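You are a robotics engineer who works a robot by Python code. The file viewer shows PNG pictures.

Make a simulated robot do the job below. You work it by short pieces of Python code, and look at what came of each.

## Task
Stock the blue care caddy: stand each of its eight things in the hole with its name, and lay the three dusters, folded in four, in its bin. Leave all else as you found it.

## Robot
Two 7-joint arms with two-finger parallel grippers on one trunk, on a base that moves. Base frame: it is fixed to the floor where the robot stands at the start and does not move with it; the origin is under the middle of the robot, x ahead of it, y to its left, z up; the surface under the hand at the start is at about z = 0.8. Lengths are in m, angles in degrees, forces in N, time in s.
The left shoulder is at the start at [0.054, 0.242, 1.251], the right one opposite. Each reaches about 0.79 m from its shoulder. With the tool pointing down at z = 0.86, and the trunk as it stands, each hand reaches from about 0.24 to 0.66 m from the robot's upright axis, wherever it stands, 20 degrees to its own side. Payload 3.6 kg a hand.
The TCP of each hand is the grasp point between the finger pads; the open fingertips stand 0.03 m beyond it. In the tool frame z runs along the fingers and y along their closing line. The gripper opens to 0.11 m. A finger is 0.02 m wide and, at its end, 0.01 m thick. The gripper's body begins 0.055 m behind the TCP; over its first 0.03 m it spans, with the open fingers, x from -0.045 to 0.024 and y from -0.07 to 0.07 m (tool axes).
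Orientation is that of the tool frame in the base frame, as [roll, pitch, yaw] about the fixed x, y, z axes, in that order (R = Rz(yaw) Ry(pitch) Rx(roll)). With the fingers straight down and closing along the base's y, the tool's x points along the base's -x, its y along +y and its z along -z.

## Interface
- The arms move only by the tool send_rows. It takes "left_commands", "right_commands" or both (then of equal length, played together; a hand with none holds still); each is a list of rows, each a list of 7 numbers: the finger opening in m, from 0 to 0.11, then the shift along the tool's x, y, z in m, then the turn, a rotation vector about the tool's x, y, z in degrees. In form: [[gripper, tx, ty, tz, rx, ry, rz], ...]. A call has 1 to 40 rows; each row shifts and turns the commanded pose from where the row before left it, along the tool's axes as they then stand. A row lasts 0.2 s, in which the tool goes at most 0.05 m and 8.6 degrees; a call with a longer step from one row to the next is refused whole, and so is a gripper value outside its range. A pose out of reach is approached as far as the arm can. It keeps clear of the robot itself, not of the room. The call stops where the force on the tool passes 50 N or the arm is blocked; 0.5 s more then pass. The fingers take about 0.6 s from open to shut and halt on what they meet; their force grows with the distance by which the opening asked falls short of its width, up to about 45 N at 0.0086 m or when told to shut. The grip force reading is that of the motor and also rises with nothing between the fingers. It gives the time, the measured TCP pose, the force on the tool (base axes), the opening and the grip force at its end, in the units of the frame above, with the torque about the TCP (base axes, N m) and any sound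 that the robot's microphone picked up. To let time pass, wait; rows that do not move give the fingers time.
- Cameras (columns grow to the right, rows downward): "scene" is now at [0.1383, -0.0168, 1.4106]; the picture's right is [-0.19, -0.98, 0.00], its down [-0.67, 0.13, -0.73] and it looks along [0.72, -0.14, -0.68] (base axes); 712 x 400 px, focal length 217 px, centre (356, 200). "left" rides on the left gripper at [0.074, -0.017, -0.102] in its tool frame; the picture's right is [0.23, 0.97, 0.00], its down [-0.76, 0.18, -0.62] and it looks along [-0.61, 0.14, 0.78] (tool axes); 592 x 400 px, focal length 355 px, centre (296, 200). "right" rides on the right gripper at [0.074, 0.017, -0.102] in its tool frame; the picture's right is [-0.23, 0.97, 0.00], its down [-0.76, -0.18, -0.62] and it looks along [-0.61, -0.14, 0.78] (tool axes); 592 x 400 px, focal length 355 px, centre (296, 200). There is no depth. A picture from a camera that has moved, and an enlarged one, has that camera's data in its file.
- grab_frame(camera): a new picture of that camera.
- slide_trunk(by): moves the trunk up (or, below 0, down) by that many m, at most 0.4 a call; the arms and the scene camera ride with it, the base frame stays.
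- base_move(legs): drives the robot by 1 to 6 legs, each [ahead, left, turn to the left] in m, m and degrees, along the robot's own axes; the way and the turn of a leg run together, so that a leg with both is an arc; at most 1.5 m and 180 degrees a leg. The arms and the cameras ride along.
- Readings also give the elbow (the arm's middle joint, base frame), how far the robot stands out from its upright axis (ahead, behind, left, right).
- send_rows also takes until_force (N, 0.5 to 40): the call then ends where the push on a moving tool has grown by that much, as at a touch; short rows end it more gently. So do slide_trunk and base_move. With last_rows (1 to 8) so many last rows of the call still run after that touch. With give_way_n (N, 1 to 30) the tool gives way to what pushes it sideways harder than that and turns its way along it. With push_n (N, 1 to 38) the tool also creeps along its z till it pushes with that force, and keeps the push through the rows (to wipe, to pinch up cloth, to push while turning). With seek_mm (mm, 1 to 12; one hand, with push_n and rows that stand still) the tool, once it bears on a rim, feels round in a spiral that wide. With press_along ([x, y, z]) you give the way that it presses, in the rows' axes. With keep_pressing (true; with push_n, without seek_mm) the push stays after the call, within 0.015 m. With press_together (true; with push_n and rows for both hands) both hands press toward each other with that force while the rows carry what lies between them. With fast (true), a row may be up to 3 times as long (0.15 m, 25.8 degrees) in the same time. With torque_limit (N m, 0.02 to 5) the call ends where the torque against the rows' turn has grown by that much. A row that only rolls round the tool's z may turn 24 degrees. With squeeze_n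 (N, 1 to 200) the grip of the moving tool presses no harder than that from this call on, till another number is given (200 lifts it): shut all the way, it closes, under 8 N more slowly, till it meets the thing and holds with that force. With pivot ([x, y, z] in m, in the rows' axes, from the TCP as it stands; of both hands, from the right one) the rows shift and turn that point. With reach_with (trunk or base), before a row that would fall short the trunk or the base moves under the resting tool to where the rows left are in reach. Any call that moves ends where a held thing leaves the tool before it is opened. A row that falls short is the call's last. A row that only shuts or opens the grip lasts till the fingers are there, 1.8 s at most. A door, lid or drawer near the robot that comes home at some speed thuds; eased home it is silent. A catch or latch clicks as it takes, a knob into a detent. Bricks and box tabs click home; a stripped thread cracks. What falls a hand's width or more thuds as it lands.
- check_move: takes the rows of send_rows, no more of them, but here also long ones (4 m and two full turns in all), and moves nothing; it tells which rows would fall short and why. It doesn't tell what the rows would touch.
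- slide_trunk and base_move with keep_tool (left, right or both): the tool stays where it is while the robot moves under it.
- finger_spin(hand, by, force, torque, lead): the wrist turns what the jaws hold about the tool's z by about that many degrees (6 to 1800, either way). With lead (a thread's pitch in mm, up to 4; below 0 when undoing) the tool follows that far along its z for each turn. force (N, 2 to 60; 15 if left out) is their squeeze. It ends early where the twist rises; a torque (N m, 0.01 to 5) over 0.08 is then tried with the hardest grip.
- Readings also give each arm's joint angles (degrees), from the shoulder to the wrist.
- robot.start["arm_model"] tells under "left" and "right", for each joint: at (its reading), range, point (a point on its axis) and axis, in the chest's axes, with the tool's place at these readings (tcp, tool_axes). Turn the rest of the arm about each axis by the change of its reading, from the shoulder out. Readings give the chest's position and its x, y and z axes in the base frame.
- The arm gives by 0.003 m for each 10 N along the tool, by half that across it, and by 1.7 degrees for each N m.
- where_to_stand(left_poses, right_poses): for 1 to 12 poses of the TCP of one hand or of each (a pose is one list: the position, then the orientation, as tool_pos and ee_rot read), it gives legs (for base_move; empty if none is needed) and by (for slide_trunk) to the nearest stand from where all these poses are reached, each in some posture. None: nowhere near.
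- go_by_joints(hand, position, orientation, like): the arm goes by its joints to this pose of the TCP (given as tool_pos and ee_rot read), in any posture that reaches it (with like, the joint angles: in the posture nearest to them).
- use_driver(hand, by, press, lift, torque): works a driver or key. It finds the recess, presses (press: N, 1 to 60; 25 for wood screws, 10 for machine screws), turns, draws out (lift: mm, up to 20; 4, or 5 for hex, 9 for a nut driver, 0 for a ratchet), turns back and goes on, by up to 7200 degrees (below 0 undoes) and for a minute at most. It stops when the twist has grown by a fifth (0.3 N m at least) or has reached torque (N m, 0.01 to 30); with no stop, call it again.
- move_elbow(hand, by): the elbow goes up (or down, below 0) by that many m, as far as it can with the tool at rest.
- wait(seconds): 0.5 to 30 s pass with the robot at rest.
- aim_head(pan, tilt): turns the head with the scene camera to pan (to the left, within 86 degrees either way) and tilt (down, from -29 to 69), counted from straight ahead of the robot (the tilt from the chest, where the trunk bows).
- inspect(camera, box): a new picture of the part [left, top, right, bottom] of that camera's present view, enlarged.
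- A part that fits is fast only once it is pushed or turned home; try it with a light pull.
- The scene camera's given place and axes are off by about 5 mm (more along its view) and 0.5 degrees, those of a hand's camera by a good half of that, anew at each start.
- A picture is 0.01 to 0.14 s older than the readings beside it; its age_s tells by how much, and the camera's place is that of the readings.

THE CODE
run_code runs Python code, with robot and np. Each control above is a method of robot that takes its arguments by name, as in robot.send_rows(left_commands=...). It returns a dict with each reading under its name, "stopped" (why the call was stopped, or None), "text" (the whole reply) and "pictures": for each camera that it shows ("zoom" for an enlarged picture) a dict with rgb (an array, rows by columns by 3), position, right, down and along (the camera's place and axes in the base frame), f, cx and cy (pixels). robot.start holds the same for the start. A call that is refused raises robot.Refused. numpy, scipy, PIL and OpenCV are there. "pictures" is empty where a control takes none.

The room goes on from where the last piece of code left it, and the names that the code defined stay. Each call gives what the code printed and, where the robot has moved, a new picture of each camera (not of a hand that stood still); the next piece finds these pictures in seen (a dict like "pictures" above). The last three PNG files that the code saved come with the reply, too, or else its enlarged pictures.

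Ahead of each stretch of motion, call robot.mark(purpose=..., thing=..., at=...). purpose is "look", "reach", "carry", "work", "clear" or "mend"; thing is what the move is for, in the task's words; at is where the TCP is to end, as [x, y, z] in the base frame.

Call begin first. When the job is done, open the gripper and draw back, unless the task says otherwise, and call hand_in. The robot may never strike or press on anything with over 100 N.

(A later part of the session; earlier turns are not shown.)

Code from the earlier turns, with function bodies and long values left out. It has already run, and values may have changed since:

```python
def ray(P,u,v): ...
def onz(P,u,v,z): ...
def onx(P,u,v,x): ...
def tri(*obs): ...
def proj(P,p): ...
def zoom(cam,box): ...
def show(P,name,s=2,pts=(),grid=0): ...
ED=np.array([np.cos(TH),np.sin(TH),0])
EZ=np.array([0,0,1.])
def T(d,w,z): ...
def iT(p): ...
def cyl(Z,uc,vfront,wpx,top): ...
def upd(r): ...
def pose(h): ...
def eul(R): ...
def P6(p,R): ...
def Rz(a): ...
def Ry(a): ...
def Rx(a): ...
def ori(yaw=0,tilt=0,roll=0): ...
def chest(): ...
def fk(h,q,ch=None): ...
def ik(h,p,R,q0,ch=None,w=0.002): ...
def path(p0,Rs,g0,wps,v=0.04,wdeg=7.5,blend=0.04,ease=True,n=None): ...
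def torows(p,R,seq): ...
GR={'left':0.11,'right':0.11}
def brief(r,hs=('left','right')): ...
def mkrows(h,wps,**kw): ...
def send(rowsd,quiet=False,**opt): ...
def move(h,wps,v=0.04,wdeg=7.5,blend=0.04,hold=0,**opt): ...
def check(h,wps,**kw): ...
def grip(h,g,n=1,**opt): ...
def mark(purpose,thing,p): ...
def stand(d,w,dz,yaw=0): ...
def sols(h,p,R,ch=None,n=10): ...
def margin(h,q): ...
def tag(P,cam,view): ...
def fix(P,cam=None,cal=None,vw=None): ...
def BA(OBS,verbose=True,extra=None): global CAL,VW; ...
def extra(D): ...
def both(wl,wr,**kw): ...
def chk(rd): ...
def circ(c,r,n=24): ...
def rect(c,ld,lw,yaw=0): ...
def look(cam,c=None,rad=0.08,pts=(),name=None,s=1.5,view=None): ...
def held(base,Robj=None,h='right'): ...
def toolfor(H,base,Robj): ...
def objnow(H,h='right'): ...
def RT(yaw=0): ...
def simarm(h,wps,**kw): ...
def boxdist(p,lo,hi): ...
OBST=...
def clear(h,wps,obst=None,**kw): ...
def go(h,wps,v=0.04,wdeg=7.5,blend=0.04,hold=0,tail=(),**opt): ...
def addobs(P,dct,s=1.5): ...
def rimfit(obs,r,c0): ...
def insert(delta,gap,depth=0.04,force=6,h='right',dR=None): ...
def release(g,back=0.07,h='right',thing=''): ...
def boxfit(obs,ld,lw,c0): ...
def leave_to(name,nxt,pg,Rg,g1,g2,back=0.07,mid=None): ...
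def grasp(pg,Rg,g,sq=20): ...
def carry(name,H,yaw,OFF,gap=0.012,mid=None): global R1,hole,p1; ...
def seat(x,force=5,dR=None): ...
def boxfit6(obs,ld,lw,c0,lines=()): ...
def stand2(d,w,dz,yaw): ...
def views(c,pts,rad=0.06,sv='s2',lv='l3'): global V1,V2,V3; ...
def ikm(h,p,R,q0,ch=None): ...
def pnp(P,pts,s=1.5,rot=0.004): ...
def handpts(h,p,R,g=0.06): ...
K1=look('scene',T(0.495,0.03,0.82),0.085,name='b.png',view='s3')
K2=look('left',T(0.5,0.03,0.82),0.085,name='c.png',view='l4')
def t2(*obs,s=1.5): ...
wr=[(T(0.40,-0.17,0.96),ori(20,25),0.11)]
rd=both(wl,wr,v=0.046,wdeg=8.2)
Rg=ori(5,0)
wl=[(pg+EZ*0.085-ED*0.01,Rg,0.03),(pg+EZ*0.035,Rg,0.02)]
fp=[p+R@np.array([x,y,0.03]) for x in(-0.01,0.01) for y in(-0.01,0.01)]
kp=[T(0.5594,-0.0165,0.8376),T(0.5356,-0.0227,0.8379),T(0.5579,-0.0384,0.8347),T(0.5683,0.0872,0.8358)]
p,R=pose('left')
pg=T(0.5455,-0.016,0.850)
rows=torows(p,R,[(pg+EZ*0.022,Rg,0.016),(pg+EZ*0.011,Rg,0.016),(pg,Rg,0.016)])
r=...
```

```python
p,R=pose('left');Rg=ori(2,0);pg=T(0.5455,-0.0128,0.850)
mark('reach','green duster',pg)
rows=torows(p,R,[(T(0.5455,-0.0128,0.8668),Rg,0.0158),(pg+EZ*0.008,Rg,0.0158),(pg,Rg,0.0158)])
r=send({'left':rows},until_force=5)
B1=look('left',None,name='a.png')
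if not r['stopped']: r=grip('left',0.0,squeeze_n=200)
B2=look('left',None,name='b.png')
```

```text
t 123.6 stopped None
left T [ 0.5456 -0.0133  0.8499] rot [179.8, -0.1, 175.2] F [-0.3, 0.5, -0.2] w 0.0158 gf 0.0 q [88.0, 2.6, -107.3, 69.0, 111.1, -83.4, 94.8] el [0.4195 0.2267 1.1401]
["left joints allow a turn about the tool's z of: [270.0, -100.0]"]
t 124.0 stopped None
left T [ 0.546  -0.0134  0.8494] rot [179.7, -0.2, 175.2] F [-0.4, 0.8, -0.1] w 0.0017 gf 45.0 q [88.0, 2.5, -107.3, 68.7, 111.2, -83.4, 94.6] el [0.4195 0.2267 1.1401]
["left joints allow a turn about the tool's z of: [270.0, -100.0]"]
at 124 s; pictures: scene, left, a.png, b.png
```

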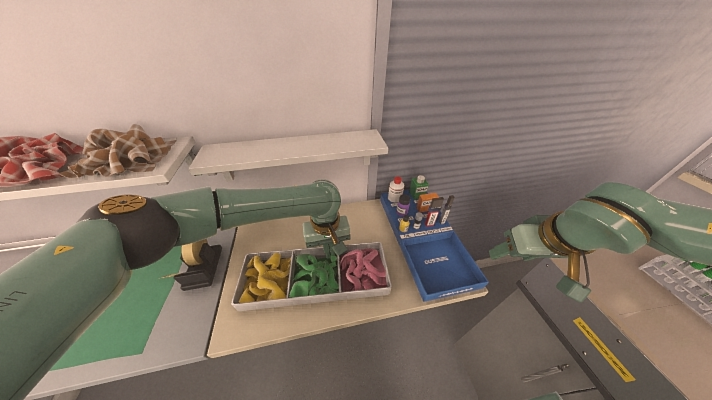

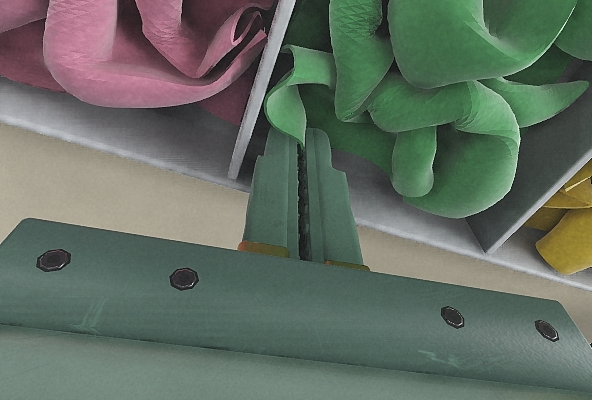

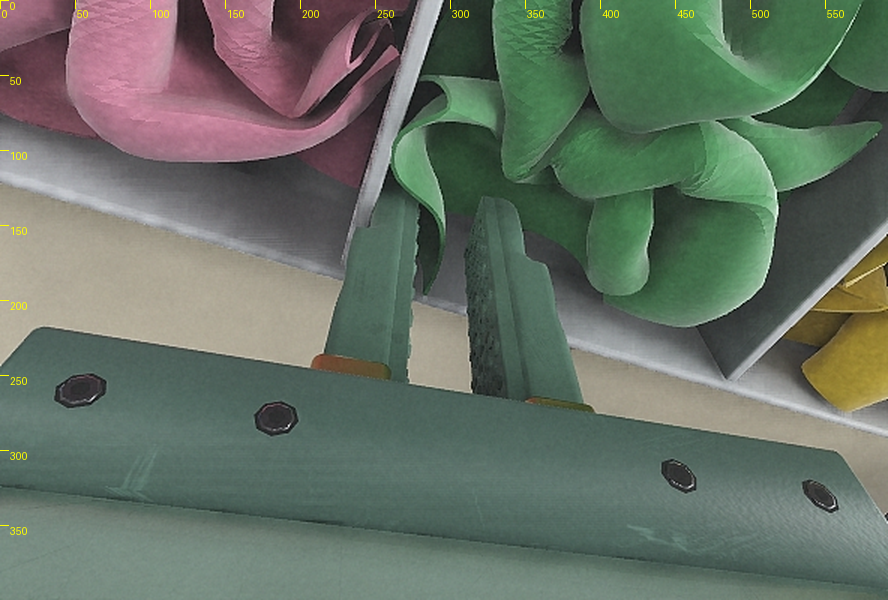

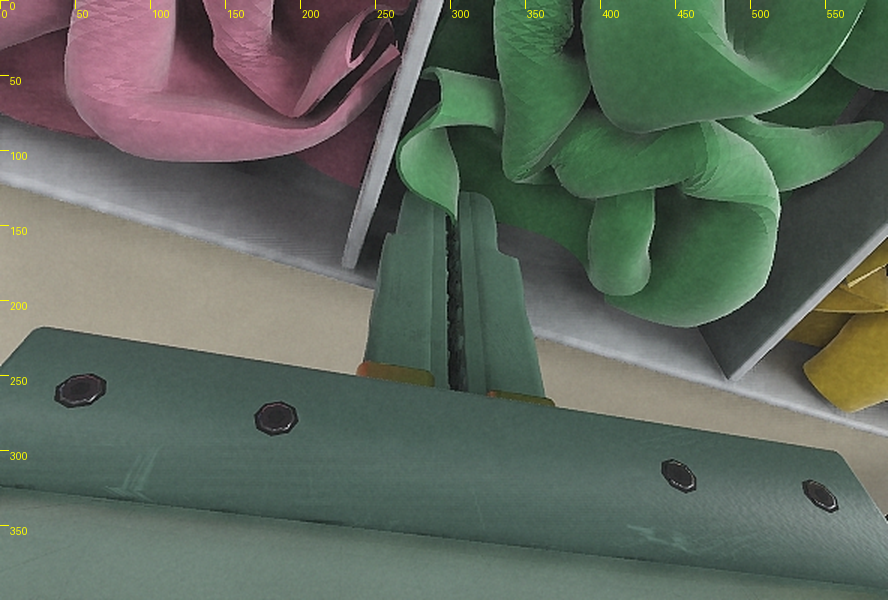

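```python
GR['left']=0
wl=[(T(0.51,0.01,1.02),ori(0,0),0),(T(0.49,0.04,1.17),ori(0,0),0),(T(0.47,0.17,1.23),ori(0,0),0)]
Rp=ori(0,15)
wr=[(T(0.40,-0.25,0.92),ori(-5,5),0.11),(T(0.385,-0.05,0.87),ori(0,12),0.11),(T(0.385,0.028,0.845),Rp,0.11),(T(0.398,0.028,0.838),Rp,0.11)]
rd=both(wl,wr,v=0.04,wdeg=8.2);chk(rd);clear('left',wl);clear('right',wr)
```

```text
every row is in reach
13 rows {'shelf': (0.069, 'row', 0, 'pt', 20), 'tshelf': (0.136, 'row', 1, 'pt', 22), 'wall': (0.173, 'row', 0, 'pt', 20), 'tray': (0.0, 'row', 0, 'pt', 16), 'items': (0.177, 'row', 0, 'pt', 0), 'front': (0.171, 'row', 0, 'pt', 0), 'table': (0.043, 'row', 0, 'pt', 16), 'brush': (0.251, 'row', 0, 'pt', 0)} ikerr 0.0013 minmargin 0 end q [ 140.   38. -104.  102.  164. -118.  101.]
13 rows {'shelf': (0.205, 'row', 11, 'pt', 21), 'tshelf': (0.311, 'row', 12, 'pt', 5), 'wall': (0.295, 'row', 12, 'pt', 21), 'tray': (0.005, 'row', 12, 'pt', 16), 'items': (0.205, 'row', 4, 'pt', 2), 'front': (0.16, 'row', 3, 'pt', 17), 'table': (0.009, 'row', 12, 'pt', 18), 'brush': (0.152, 'row', 4, 'pt', 0)} ikerr 0.0 minmargin 3 end q [  93.   -1. -121.  108. -143.   82.  -85.]
at 124 s; pictures: scene
```

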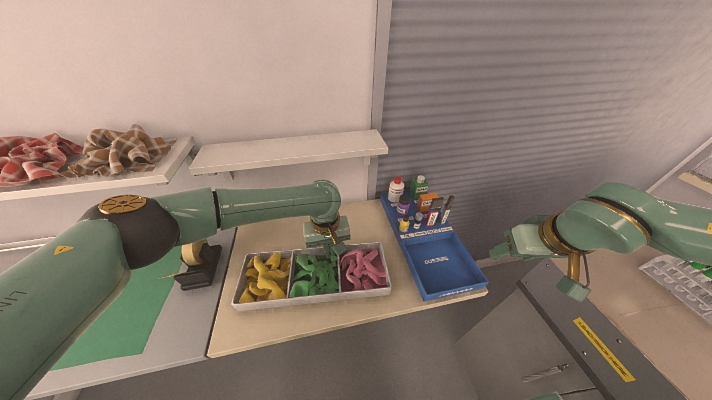

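```python
mark('carry','green duster',wl[-1][0])
rd=both(wl,wr,v=0.035,wdeg=8.2);r=send(rd)
p=pose('left')[0]
B2=look('scene',p-EZ*0.18,0.25,name='b.png',view='s3')
```

```text
t 127.5 stopped None
left T [0.4696 0.1749 1.2296] rot [-179.5, 0.3, 173.2] F [-0.3, 0.5, -0.4] w 0.0017 gf 44.9 q [139.7, 38.9, -103.5, 102.1, 164.4, -118.7, 102.0] el [0.3117 0.4149 1.369 ]
right T [0.3977 0.0285 0.8382] rot [-179.9, 14.9, 173.1] F [-0.1, 0.5, -0.1] w 0.1096 gf 0.0 q [87.7, 2.5, -115.4, 107.8, -149.2, 89.4, -91.2] el [ 0.4169 -0.2298  1.1331]
["left joints allow a turn about the tool's z of: [0.0, 0.0]", "right joints allow a turn about the tool's z of: [270.0, -120.0]"]
at 128 s; pictures: scene, right, left, b.png
```

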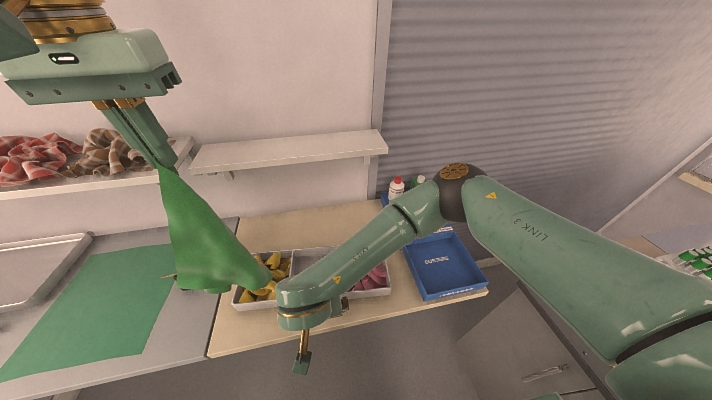

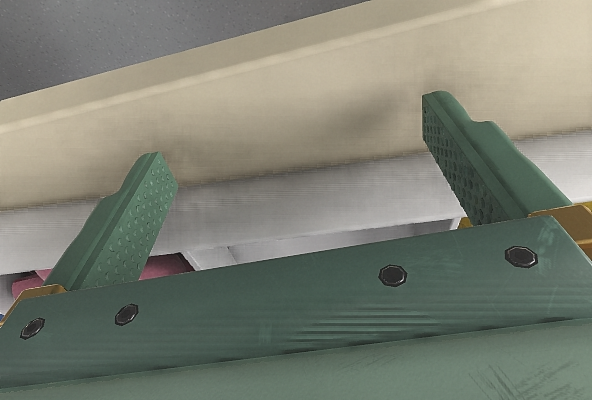

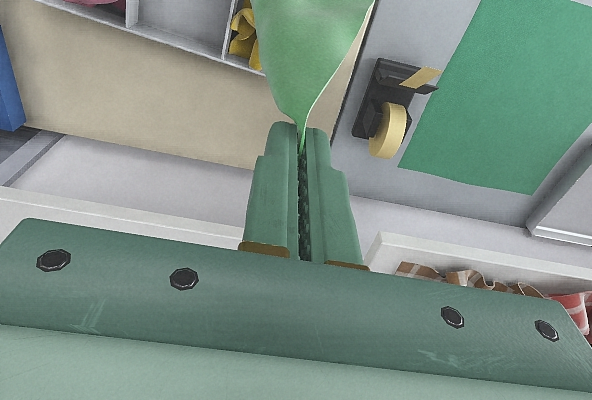

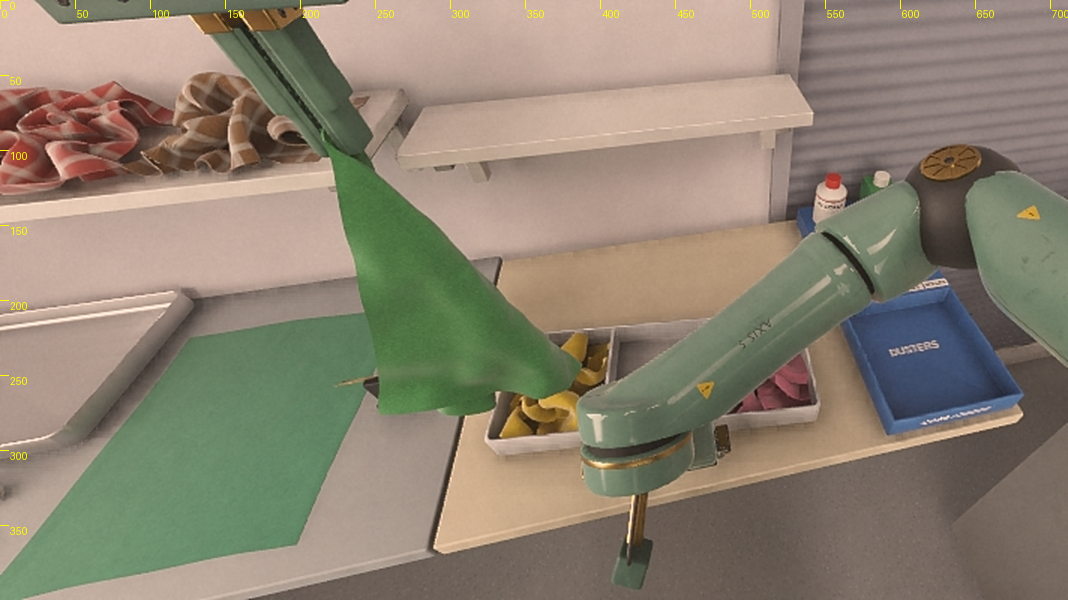

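```python
B2=look('scene',T(0.47,0.17,0.95),0.13,name='a.png',view='s3')
mark('work','duster tray',T(0.602,0.028,0.838))
p,R=pose('right')
r=send({'right':torows(p,R,[(p+ED*0.01*i,R,0.11) for i in range(1,5)])},until_force=8)
```

```text
t 132.3 stopped None
right T [0.4369 0.0284 0.8385] rot [-179.8, 14.7, 172.7] F [-3.1, 0.4, 0.0] w 0.1096 gf 0.0 q [88.2, 3.5, -114.1, 101.2, -145.0, 85.7, -97.1] el [ 0.4179 -0.2358  1.1369]
["right joints allow a turn about the tool's z of: [280.0, -110.0]"]
at 132 s; pictures: scene, right, a.png
```

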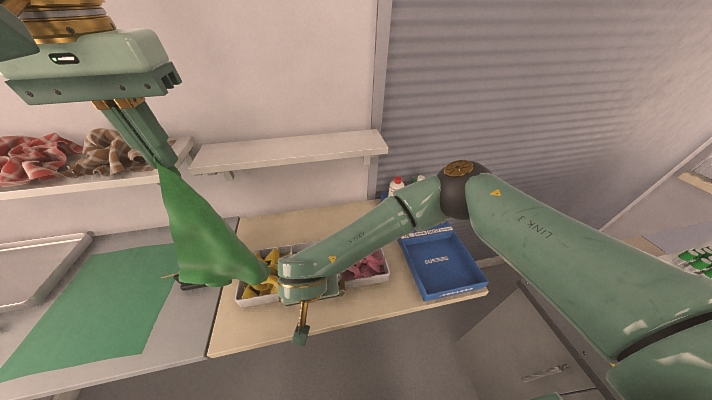

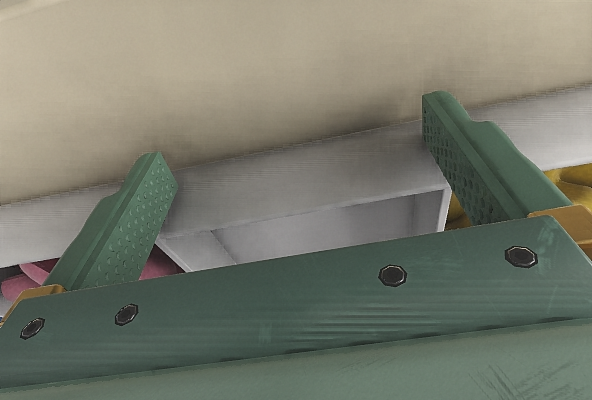

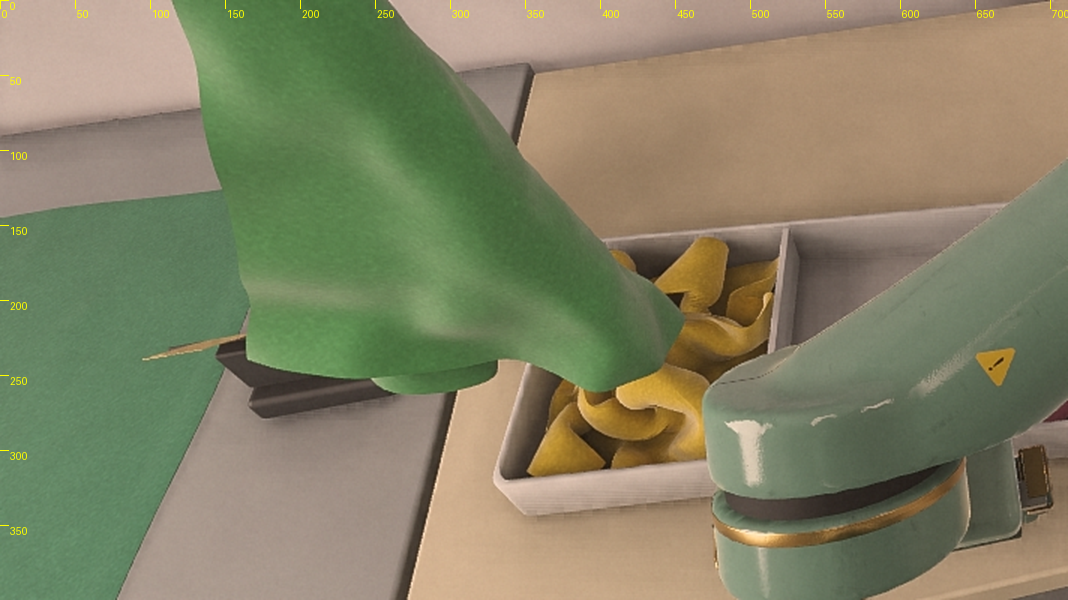

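```python
r=go('right',[(T(0.600,0.028,0.838),ori(0,15),0.11)],v=0.022)
p=pose('left')[0]
B2=look('scene',T(0.47,0.17,0.98),0.2,name='a.png',view='s3')
```

```text
t 134.5 stopped None
right T [0.6001 0.0293 0.8392] rot [179.8, 15.3, 173.7] F [-1.9, 0.0, -0.2] w 0.1096 gf 0.0 q [86.6, -2.1, -109.4, 62.0, -127.2, 73.4, -128.6] el [ 0.414  -0.2042  1.1309]
["right joints allow a turn about the tool's z of: [320.0, -50.0]"]
at 135 s; pictures: scene, right, a.png
```

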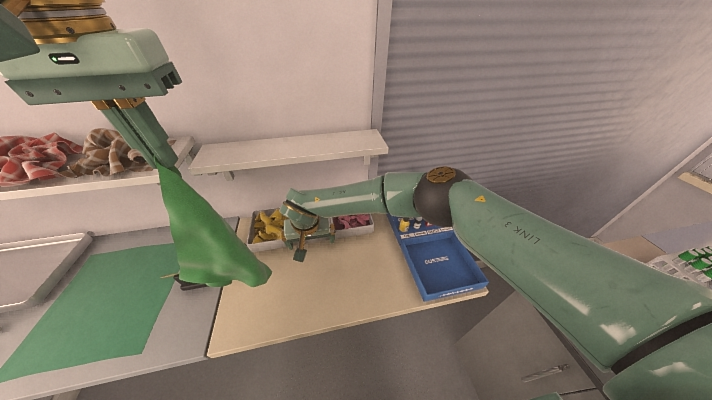

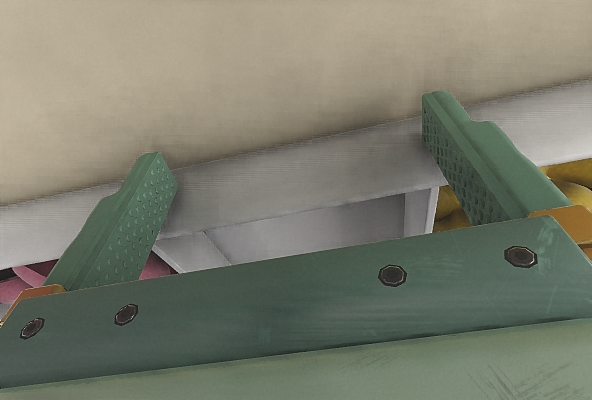

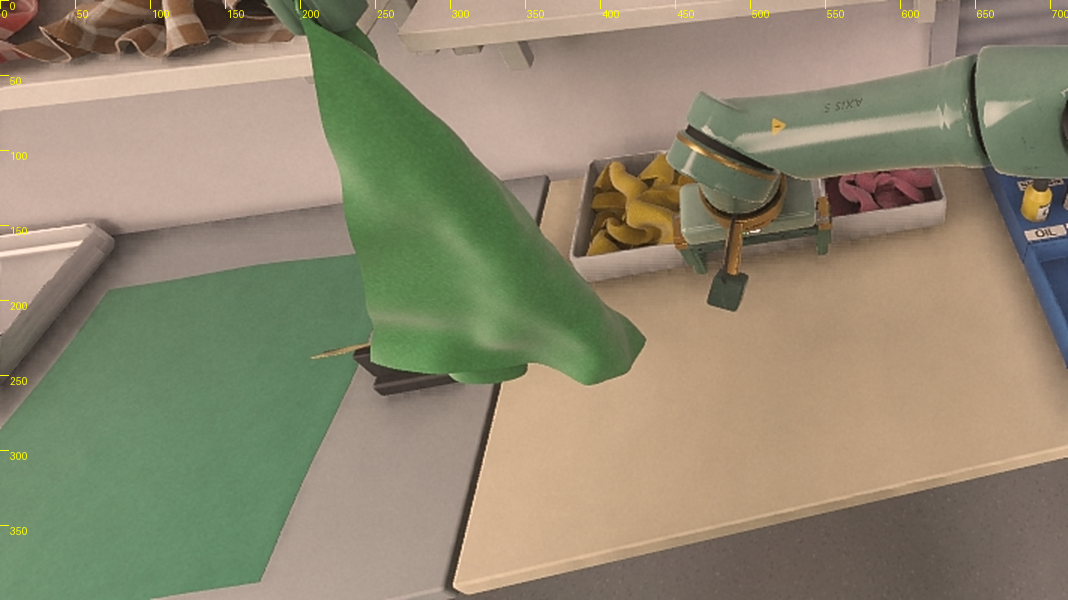

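```python
OBST['tray']=(np.array([0.618,-0.17,0.79]),np.array([0.76,0.225,0.845]))
wr=[(T(0.55,0.0,0.875),ori(-10,10),0.08),(T(0.50,-0.06,0.96),ori(-60,-35),0.05),(T(0.47,-0.07,1.04),ori(-90,-88),0.04)]
for o in simarm('right',wr,v=0.046,wdeg=8.2):print(o[0].round(),iT(o[3]),round(o[1],3),iT(o[2][3]).round(2),iT(o[2][5]).round(2))
clear('right',wr,v=0.046,wdeg=8.2);check('right',wr,v=0.046,wdeg=8.2)
```

```text
[  89.    1. -110.   69. -126.   76. -123.] [0.5816 0.0184 0.8524] 0.0 [ 0.42 -0.22  1.14] [0.54 0.02 1.04]
[  93.    5. -110.   79. -125.   81. -115.] [0.5539 0.0015 0.8735] 0.0 [ 0.42 -0.24  1.16] [0.52 0.01 1.06]
[  93.    9. -107.   82. -120.   82. -112.] [ 0.5435 -0.0078  0.8861] 0.0 [ 0.42 -0.26  1.17] [ 0.53 -0.01  1.08]
[  93.   12. -105.   83. -116.   83. -111.] [ 0.5373 -0.0152  0.8966] 0.0 [ 0.42 -0.28  1.17] [ 0.54 -0.03  1.09]
[  93.   15. -102.   84. -111.   84. -108.] [ 0.5311 -0.0226  0.9071] 0.0 [ 0.42 -0.3   1.17] [ 0.54 -0.05  1.1 ]
[  92.   19. -100.   85. -107.   84. -106.] [ 0.525  -0.03    0.9175] 0.0 [ 0.41 -0.31  1.16] [ 0.55 -0.07  1.1 ]
[  91.   22.  -97.   86. -103.   84. -103.] [ 0.5188 -0.0374  0.928 ] 0.0 [ 0.41 -0.33  1.16] [ 0.55 -0.09  1.11]
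[  90.   25.  -95.   88.  -98.   84. -100.] [ 0.5127 -0.0448  0.9385] 0.0 [ 0.4  -0.35  1.16] [ 0.56 -0.11  1.11]
[ 89.  29. -93.  90. -94.  83. -96.] [ 0.5065 -0.0522  0.9489] 0.0 [ 0.39 -0.37  1.15] [ 0.56 -0.13  1.11]
[ 88.  32. -91.  91. -90.  81. -92.] [ 0.5008 -0.0584  0.9595] 0.0 [ 0.39 -0.38  1.15] [ 0.56 -0.15  1.12]
[ 85.  36. -88.  94. -84.  77. -91.] [ 0.4962 -0.0613  0.9702] 0.0 [ 0.37 -0.4   1.14] [ 0.55 -0.18  1.11]
[ 82.  40. -85.  97. -79.  71. -90.] [ 0.4921 -0.0626  0.981 ] 0.0 [ 0.36 -0.42  1.13] [ 0.54 -0.2   1.11]
[ 78.  43. -82.  99. -72.  66. -91.] [ 0.4881 -0.064   0.9918] 0.0 [ 0.34 -0.44  1.12] [ 0.53 -0.22  1.1 ]
[ 75.  46. -80. 102. -65.  60. -91.] [ 0.484  -0.0653  1.0027] 0.0 [ 0.33 -0.45  1.11] [ 0.52 -0.23  1.09]
[ 70.  49. -77. 104. -57.  55. -93.] [ 0.4799 -0.0667  1.0135] 0.0 [ 0.31 -0.46  1.1 ] [ 0.51 -0.24  1.08]
[ 66.  51. -74. 107. -49.  49. -97.] [ 0.4759 -0.068   1.0243] 0.0 [ 0.3  -0.47  1.09] [ 0.49 -0.25  1.06]
[  61.   52.  -70.  109.  -40.   45. -101.] [ 0.4718 -0.0694  1.0351] 0.0 [ 0.28 -0.47  1.08] [ 0.48 -0.26  1.05]
[  59.   53.  -70.  110.  -35.   42. -104.] [ 0.47 -0.07  1.04] 0.0 [ 0.28 -0.48  1.08] [ 0.47 -0.26  1.05]
18 rows {'shelf': (0.06, 'row', 7, 'pt', 20), 'tshelf': (0.227, 'row', 0, 'pt', 20), 'wall': (0.149, 'row', 0, 'pt', 4), 'tray': (0.018, 'row', 0, 'pt', 17), 'items': (0.145, 'row', 13, 'pt', 5), 'front': (0.141, 'row', 17, 'pt', 20), 'table': (0.023, 'row', 0, 'pt', 18), 'brush': (0.111, 'row', 16, 'pt', 20)} ikerr 0.0 minmargin 24 end q [  59.   53.  -70.  110.  -35.   42. -104.]
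every row is in reach
at 135 s; pictures: scene
```

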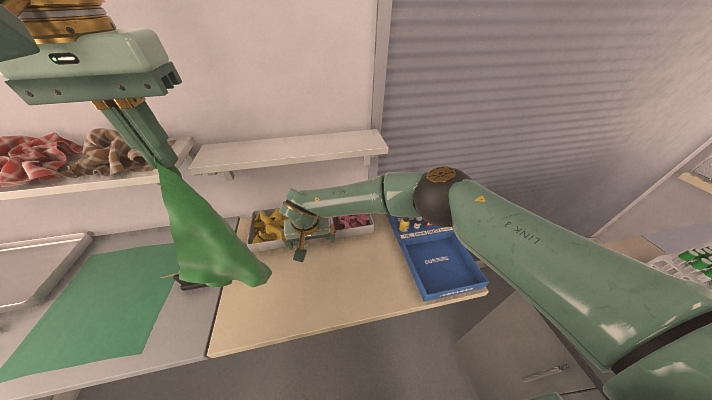

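```python
mark('reach','green duster',T(0.47,0.07,1.0))
r=go('right',wr,v=0.046,wdeg=8.2)
B2=look('scene',T(0.47,0.17,0.98),0.2,name='a.png',view='s3');B1=look('right',None,name='b.png',s=2)
```

```text
t 138.9 stopped None
right T [ 0.4708 -0.0698  1.0394] rot [-179.8, -87.9, 82.6] F [0.0, 0.3, 0.2] w 0.0416 gf 0.0 q [41.1, 45.9, -46.1, 110.3, -60.7, 51.8, -88.6] el [ 0.2538 -0.4514  1.018 ]
["right joints allow a turn about the tool's z of: [340.0, -90.0]"]
at 139 s; pictures: scene, right, a.png, b.png
```

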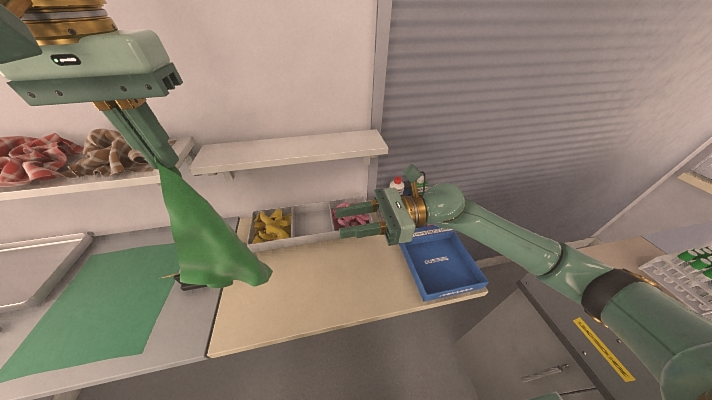

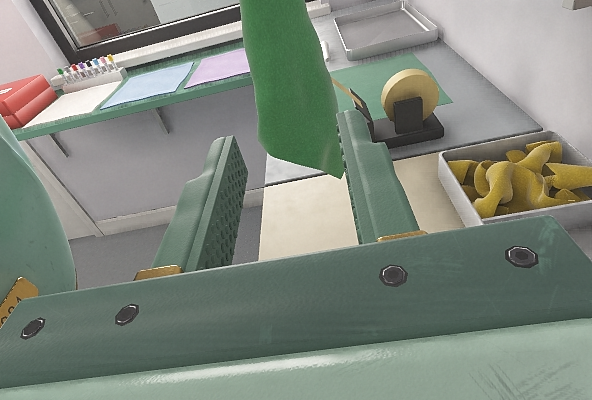

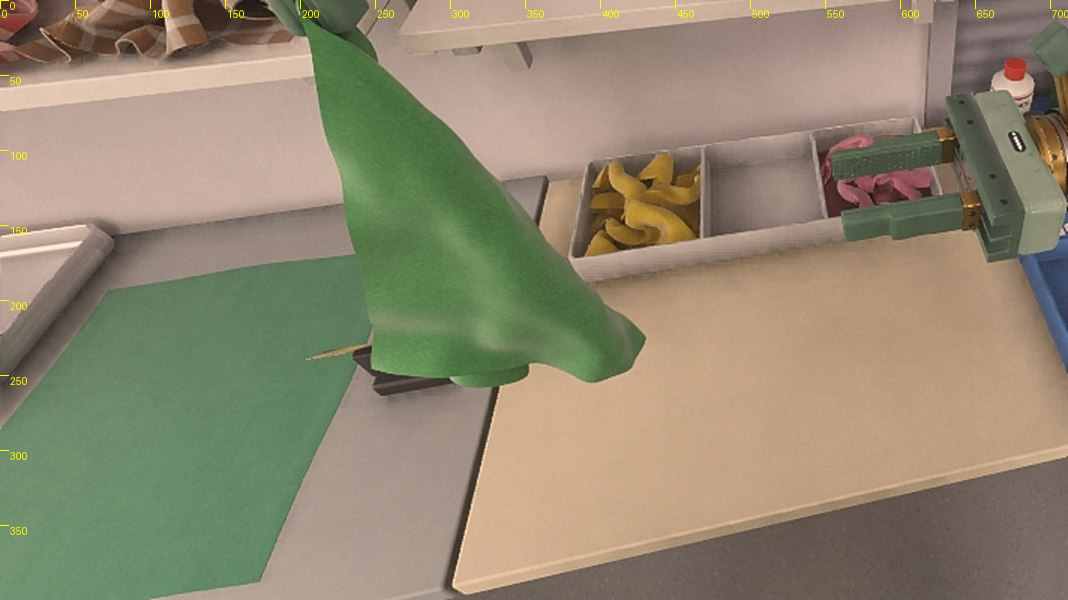

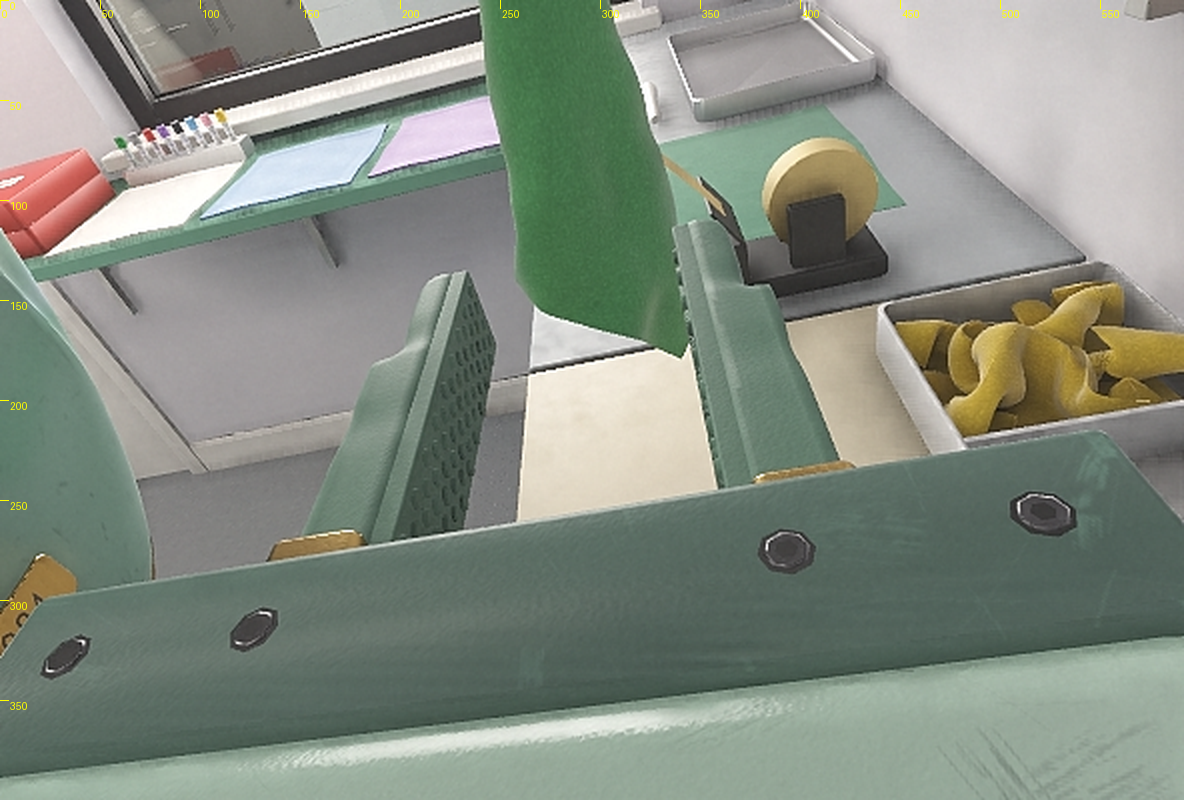

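```python
C=t2((B2,645,338),(B1,683*.75,357*.75));t2((B2,595,381),(B1,525*.75,298*.75))
pl,Rl=pose('left');A=pl+Rl@np.array([-0.012,0,0.012]);print(iT(A),np.linalg.norm(C-A),np.linalg.norm(C-A)/2**.5)
o,d=ray(fix(B2),372/1.5,369/1.5)
for t in np.arange(0.46,0.6,0.02):print(iT(o+d*t),round(np.linalg.norm(o+d*t-A),3))
B3=look('left',None,name='c.png')
```

```text
[0.4886 0.1251 0.8868] [0.004, 0.004]
[0.4218 0.1342 0.9418] [0.0032, 0.0032]
[0.4815 0.1741 1.2182] 0.335037112446958 0.23690701416040383
[0.4074 0.2222 1.028 ] 0.21
[0.4166 0.2327 1.0137] 0.222
[0.4259 0.2431 0.9994] 0.236
[0.4351 0.2536 0.985 ] 0.251
[0.4444 0.264  0.9707] 0.266
[0.4536 0.2745 0.9564] 0.282
[0.4628 0.2849 0.942 ] 0.298
at 139 s; pictures: c.png
```

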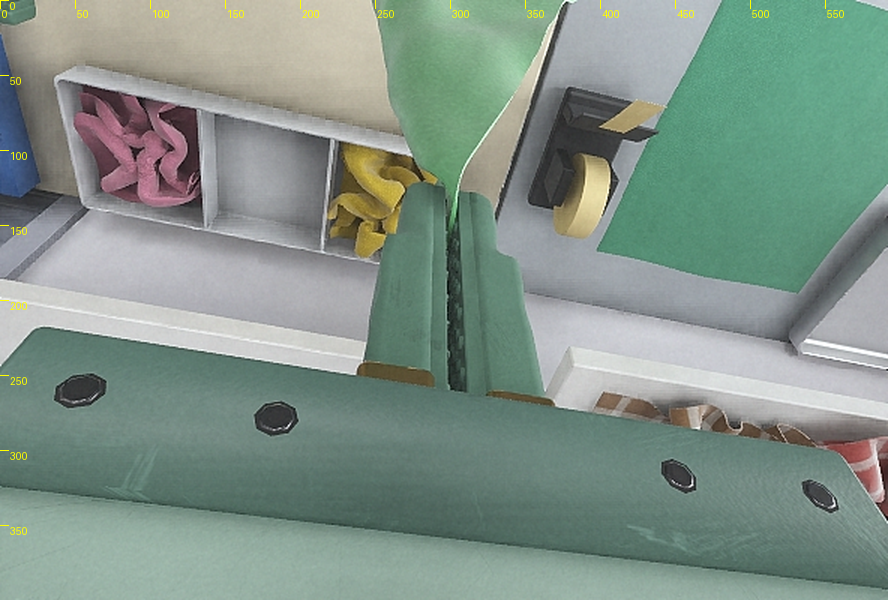

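```python
wl=[(T(0.475,0.145,1.195),ori(-170,0),0)]
mark('work','green duster',wl[0][0])
r=go('left',wl,wdeg=8.3)
r=upd(robot.wait(seconds=0.8))
B2=look('scene',T(0.47,0.12,0.98),0.2,name='a.png',view='s3');B1=look('right',None,name='b.png',s=1.5);B3=look('left',None,name='c.png')
```

```text
t 143.7 stopped None
left T [0.474  0.1428 1.1934] rot [-179.8, 0.0, 2.7] F [-0.3, 0.5, -0.4] w 0.0017 gf 45.2 q [117.8, 35.3, -81.5, 103.8, 160.6, -133.2, -48.3] el [0.3663 0.3975 1.2989]
["left joints allow a turn about the tool's z of: [130.0, -260.0]"]
at 145 s; pictures: scene, left, a.png, b.png, c.png
```

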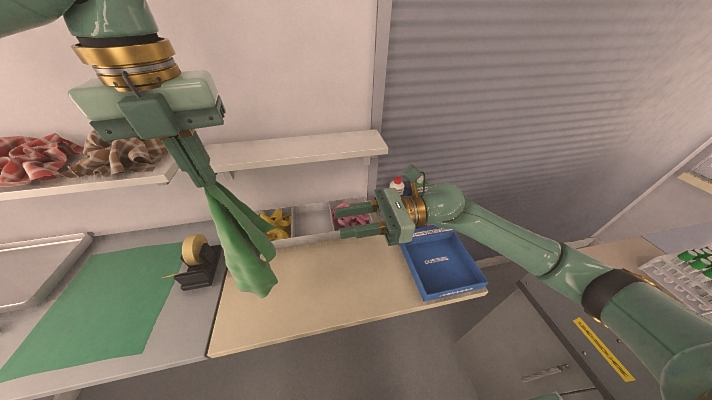

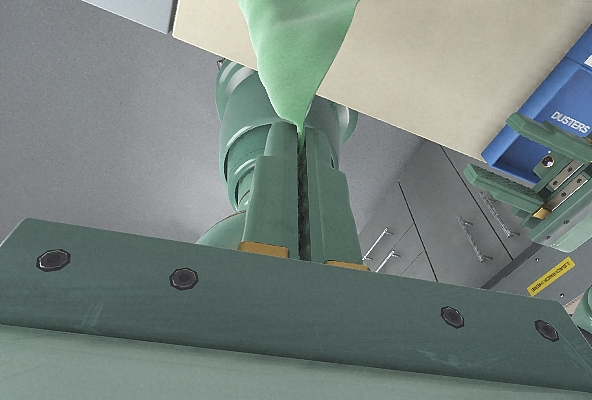

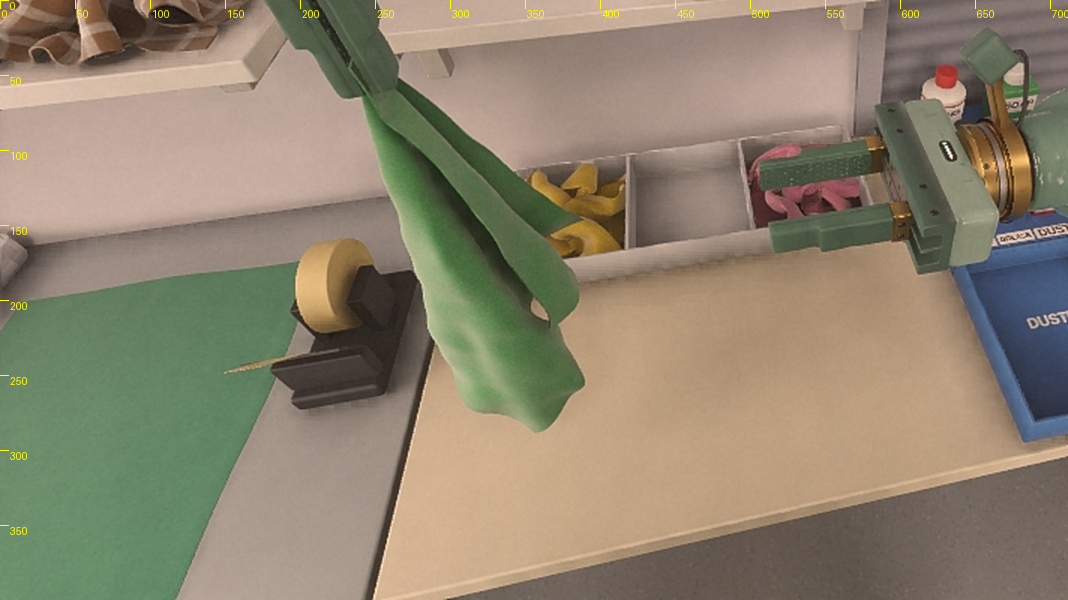

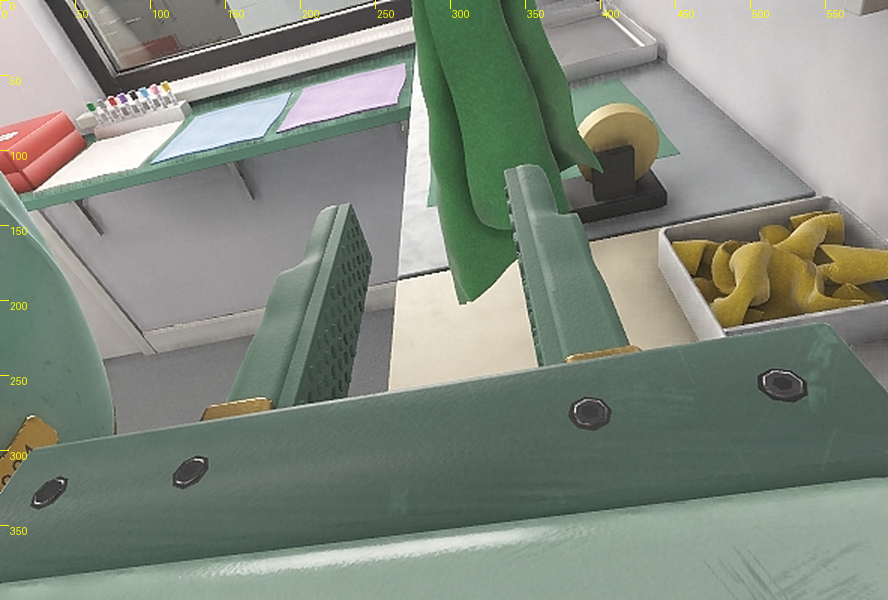

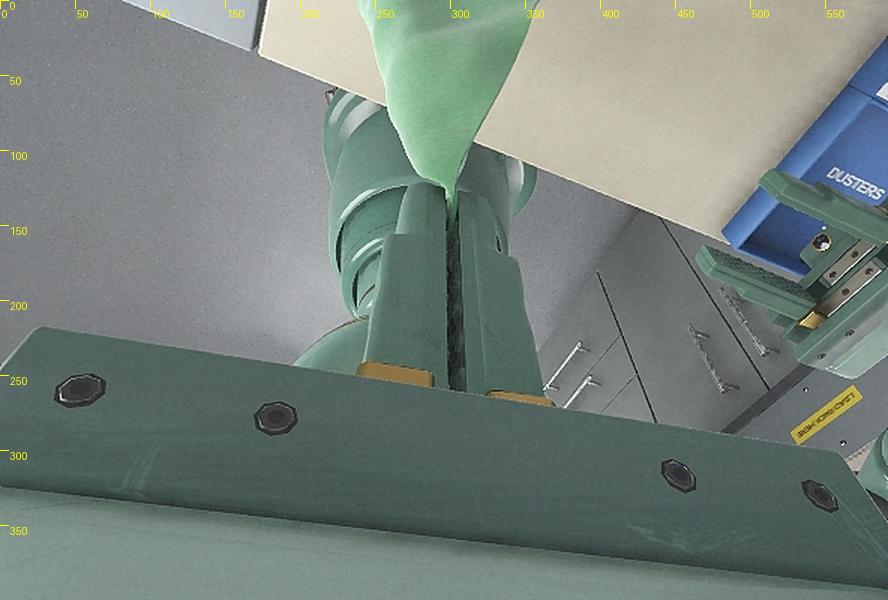

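```python
B2=look('scene',T(0.49,0.10,0.97),0.08,name='a.png',view='s3');B1=look('right',T(0.49,0.10,0.98),0.085,name='b.png')
```

```text
at 145 s; pictures: a.png, b.png
```

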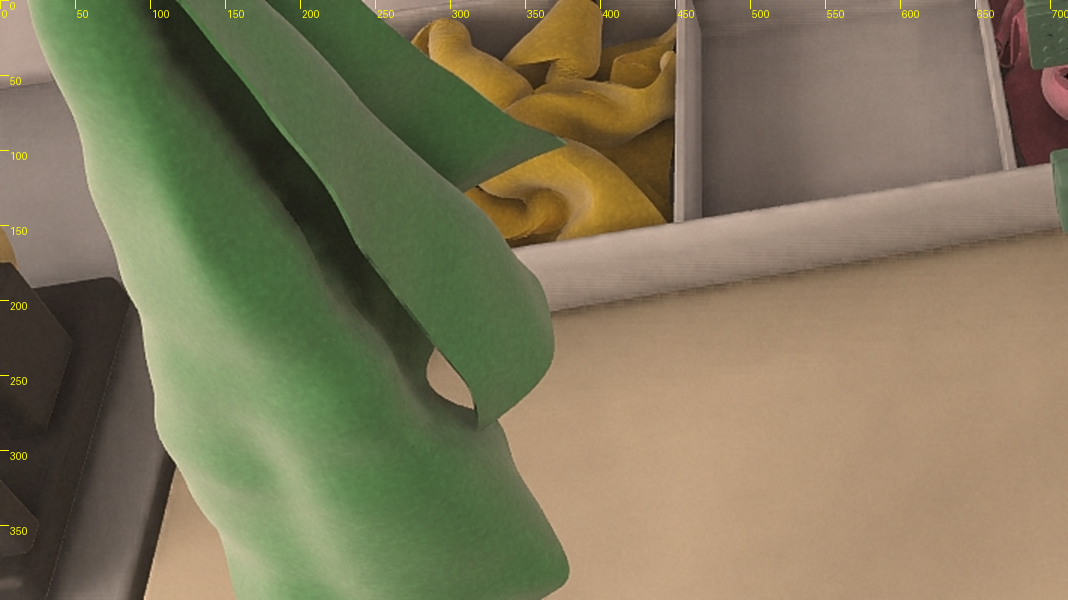

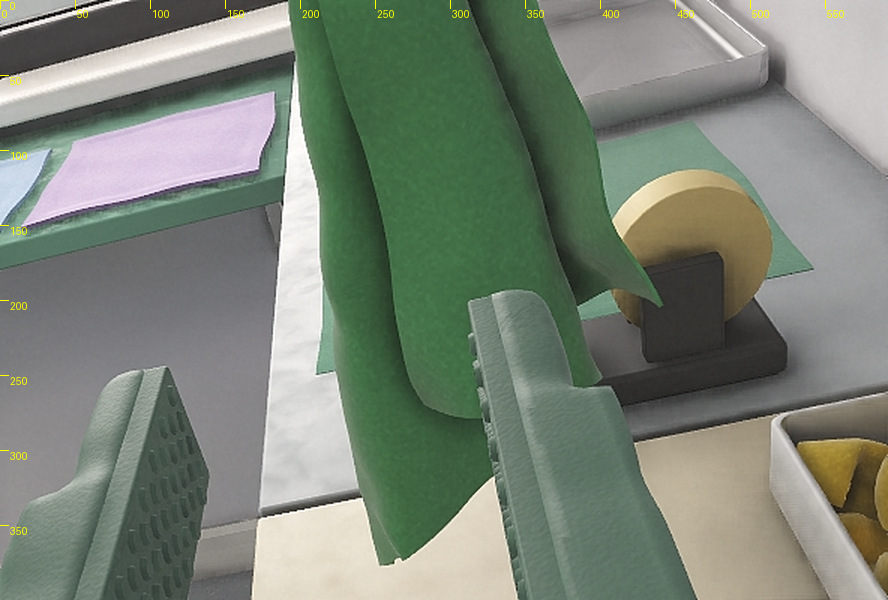

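```python
def epi(Pa,uva,Pb,poly,s=1.5):
    "3D point of pixel uva in Pa that lies on polyline poly in Pb"
    Fa,Fb=fix(Pa),fix(Pb);best=None;poly=np.array(poly,float)
    for i in range(len(poly)-1):
        for t in np.linspace(0,1,30):
            q=poly[i]+(poly[i+1]-poly[i])*t;x,e=tri((Fa,uva[0]/s,uva[1]/s),(Fb,q[0]/s,q[1]/s))
            if best is None or e[0]<best[1]:best=(x,e[0],q)
    print(iT(best[0]),best[1],best[2].round());return best[0]
Bc=t2((B2,565,143),(B1,662,306))
e1=epi(B2,(500,108),B1,[(662,306),(618,235),(603,185),(590,130)])
e1b=epi(B2,(420,52),B1,[(662,306),(618,235),(603,185),(590,130),(545,20)])
e2=epi(B2,(490,177),B1,[(662,306),(620,287),(580,298)])
Dc=epi(B2,(480,428),B1,[(400,300),(410,380),(430,408),(480,418)])
pl,Rl=pose('left');A=pl+Rl@np.array([-0.012,0,0.012]);print(np.linalg.norm(Bc-A),np.linalg.norm(Dc-A))
```

```text
[0.5491 0.0973 0.965 ] [0.0006, 0.0006]
[0.5388 0.1071 0.9938] 0.0 [609. 206.]
[0.5329 0.1185 1.0252] 0.0001 [570.  81.]
[0.5415 0.1183 0.9627] 0.0001 [619. 287.]
[0.4784 0.1235 0.9313] 0.0 [429. 407.]
0.23788175442088924 0.25178189399031387
at 145 s; pictures: none, as the robot has not moved
```

```python
Rg=ori(-90+14,-90);pg=Bc+EZ*0.008-Rg[:,2]*0.008-Rg[:,1]*0.002
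print(iT(pg),iT(Rg[:,2]),iT(Rg[:,1]))
mark('reach','green duster',pg)
r=go('right',[(pg-Rg[:,2]*0.06,Rg,0.034),(pg,Rg,0.03)],v=0.035)
B2=look('scene',Bc,0.07,name='a.png',view='s3');B1=look('right',None,name='b.png')
```

```text
[0.5491 0.0891 0.973 ] [-0.2419  0.9703 -0.    ] [0.9703 0.2419 0.    ]
t 146.8 stopped None
right T [0.5492 0.0895 0.9725] rot [15.0, -89.8, -98.1] F [0.3, 0.5, -0.3] w 0.0297 gf 0.0 q [57.7, 7.7, -58.2, 57.1, -65.1, 76.4, -116.0] el [ 0.3593 -0.26    1.012 ]
["right joints allow a turn about the tool's z of: [330.0, -50.0]"]
at 147 s; pictures: scene, right, a.png, b.png
```

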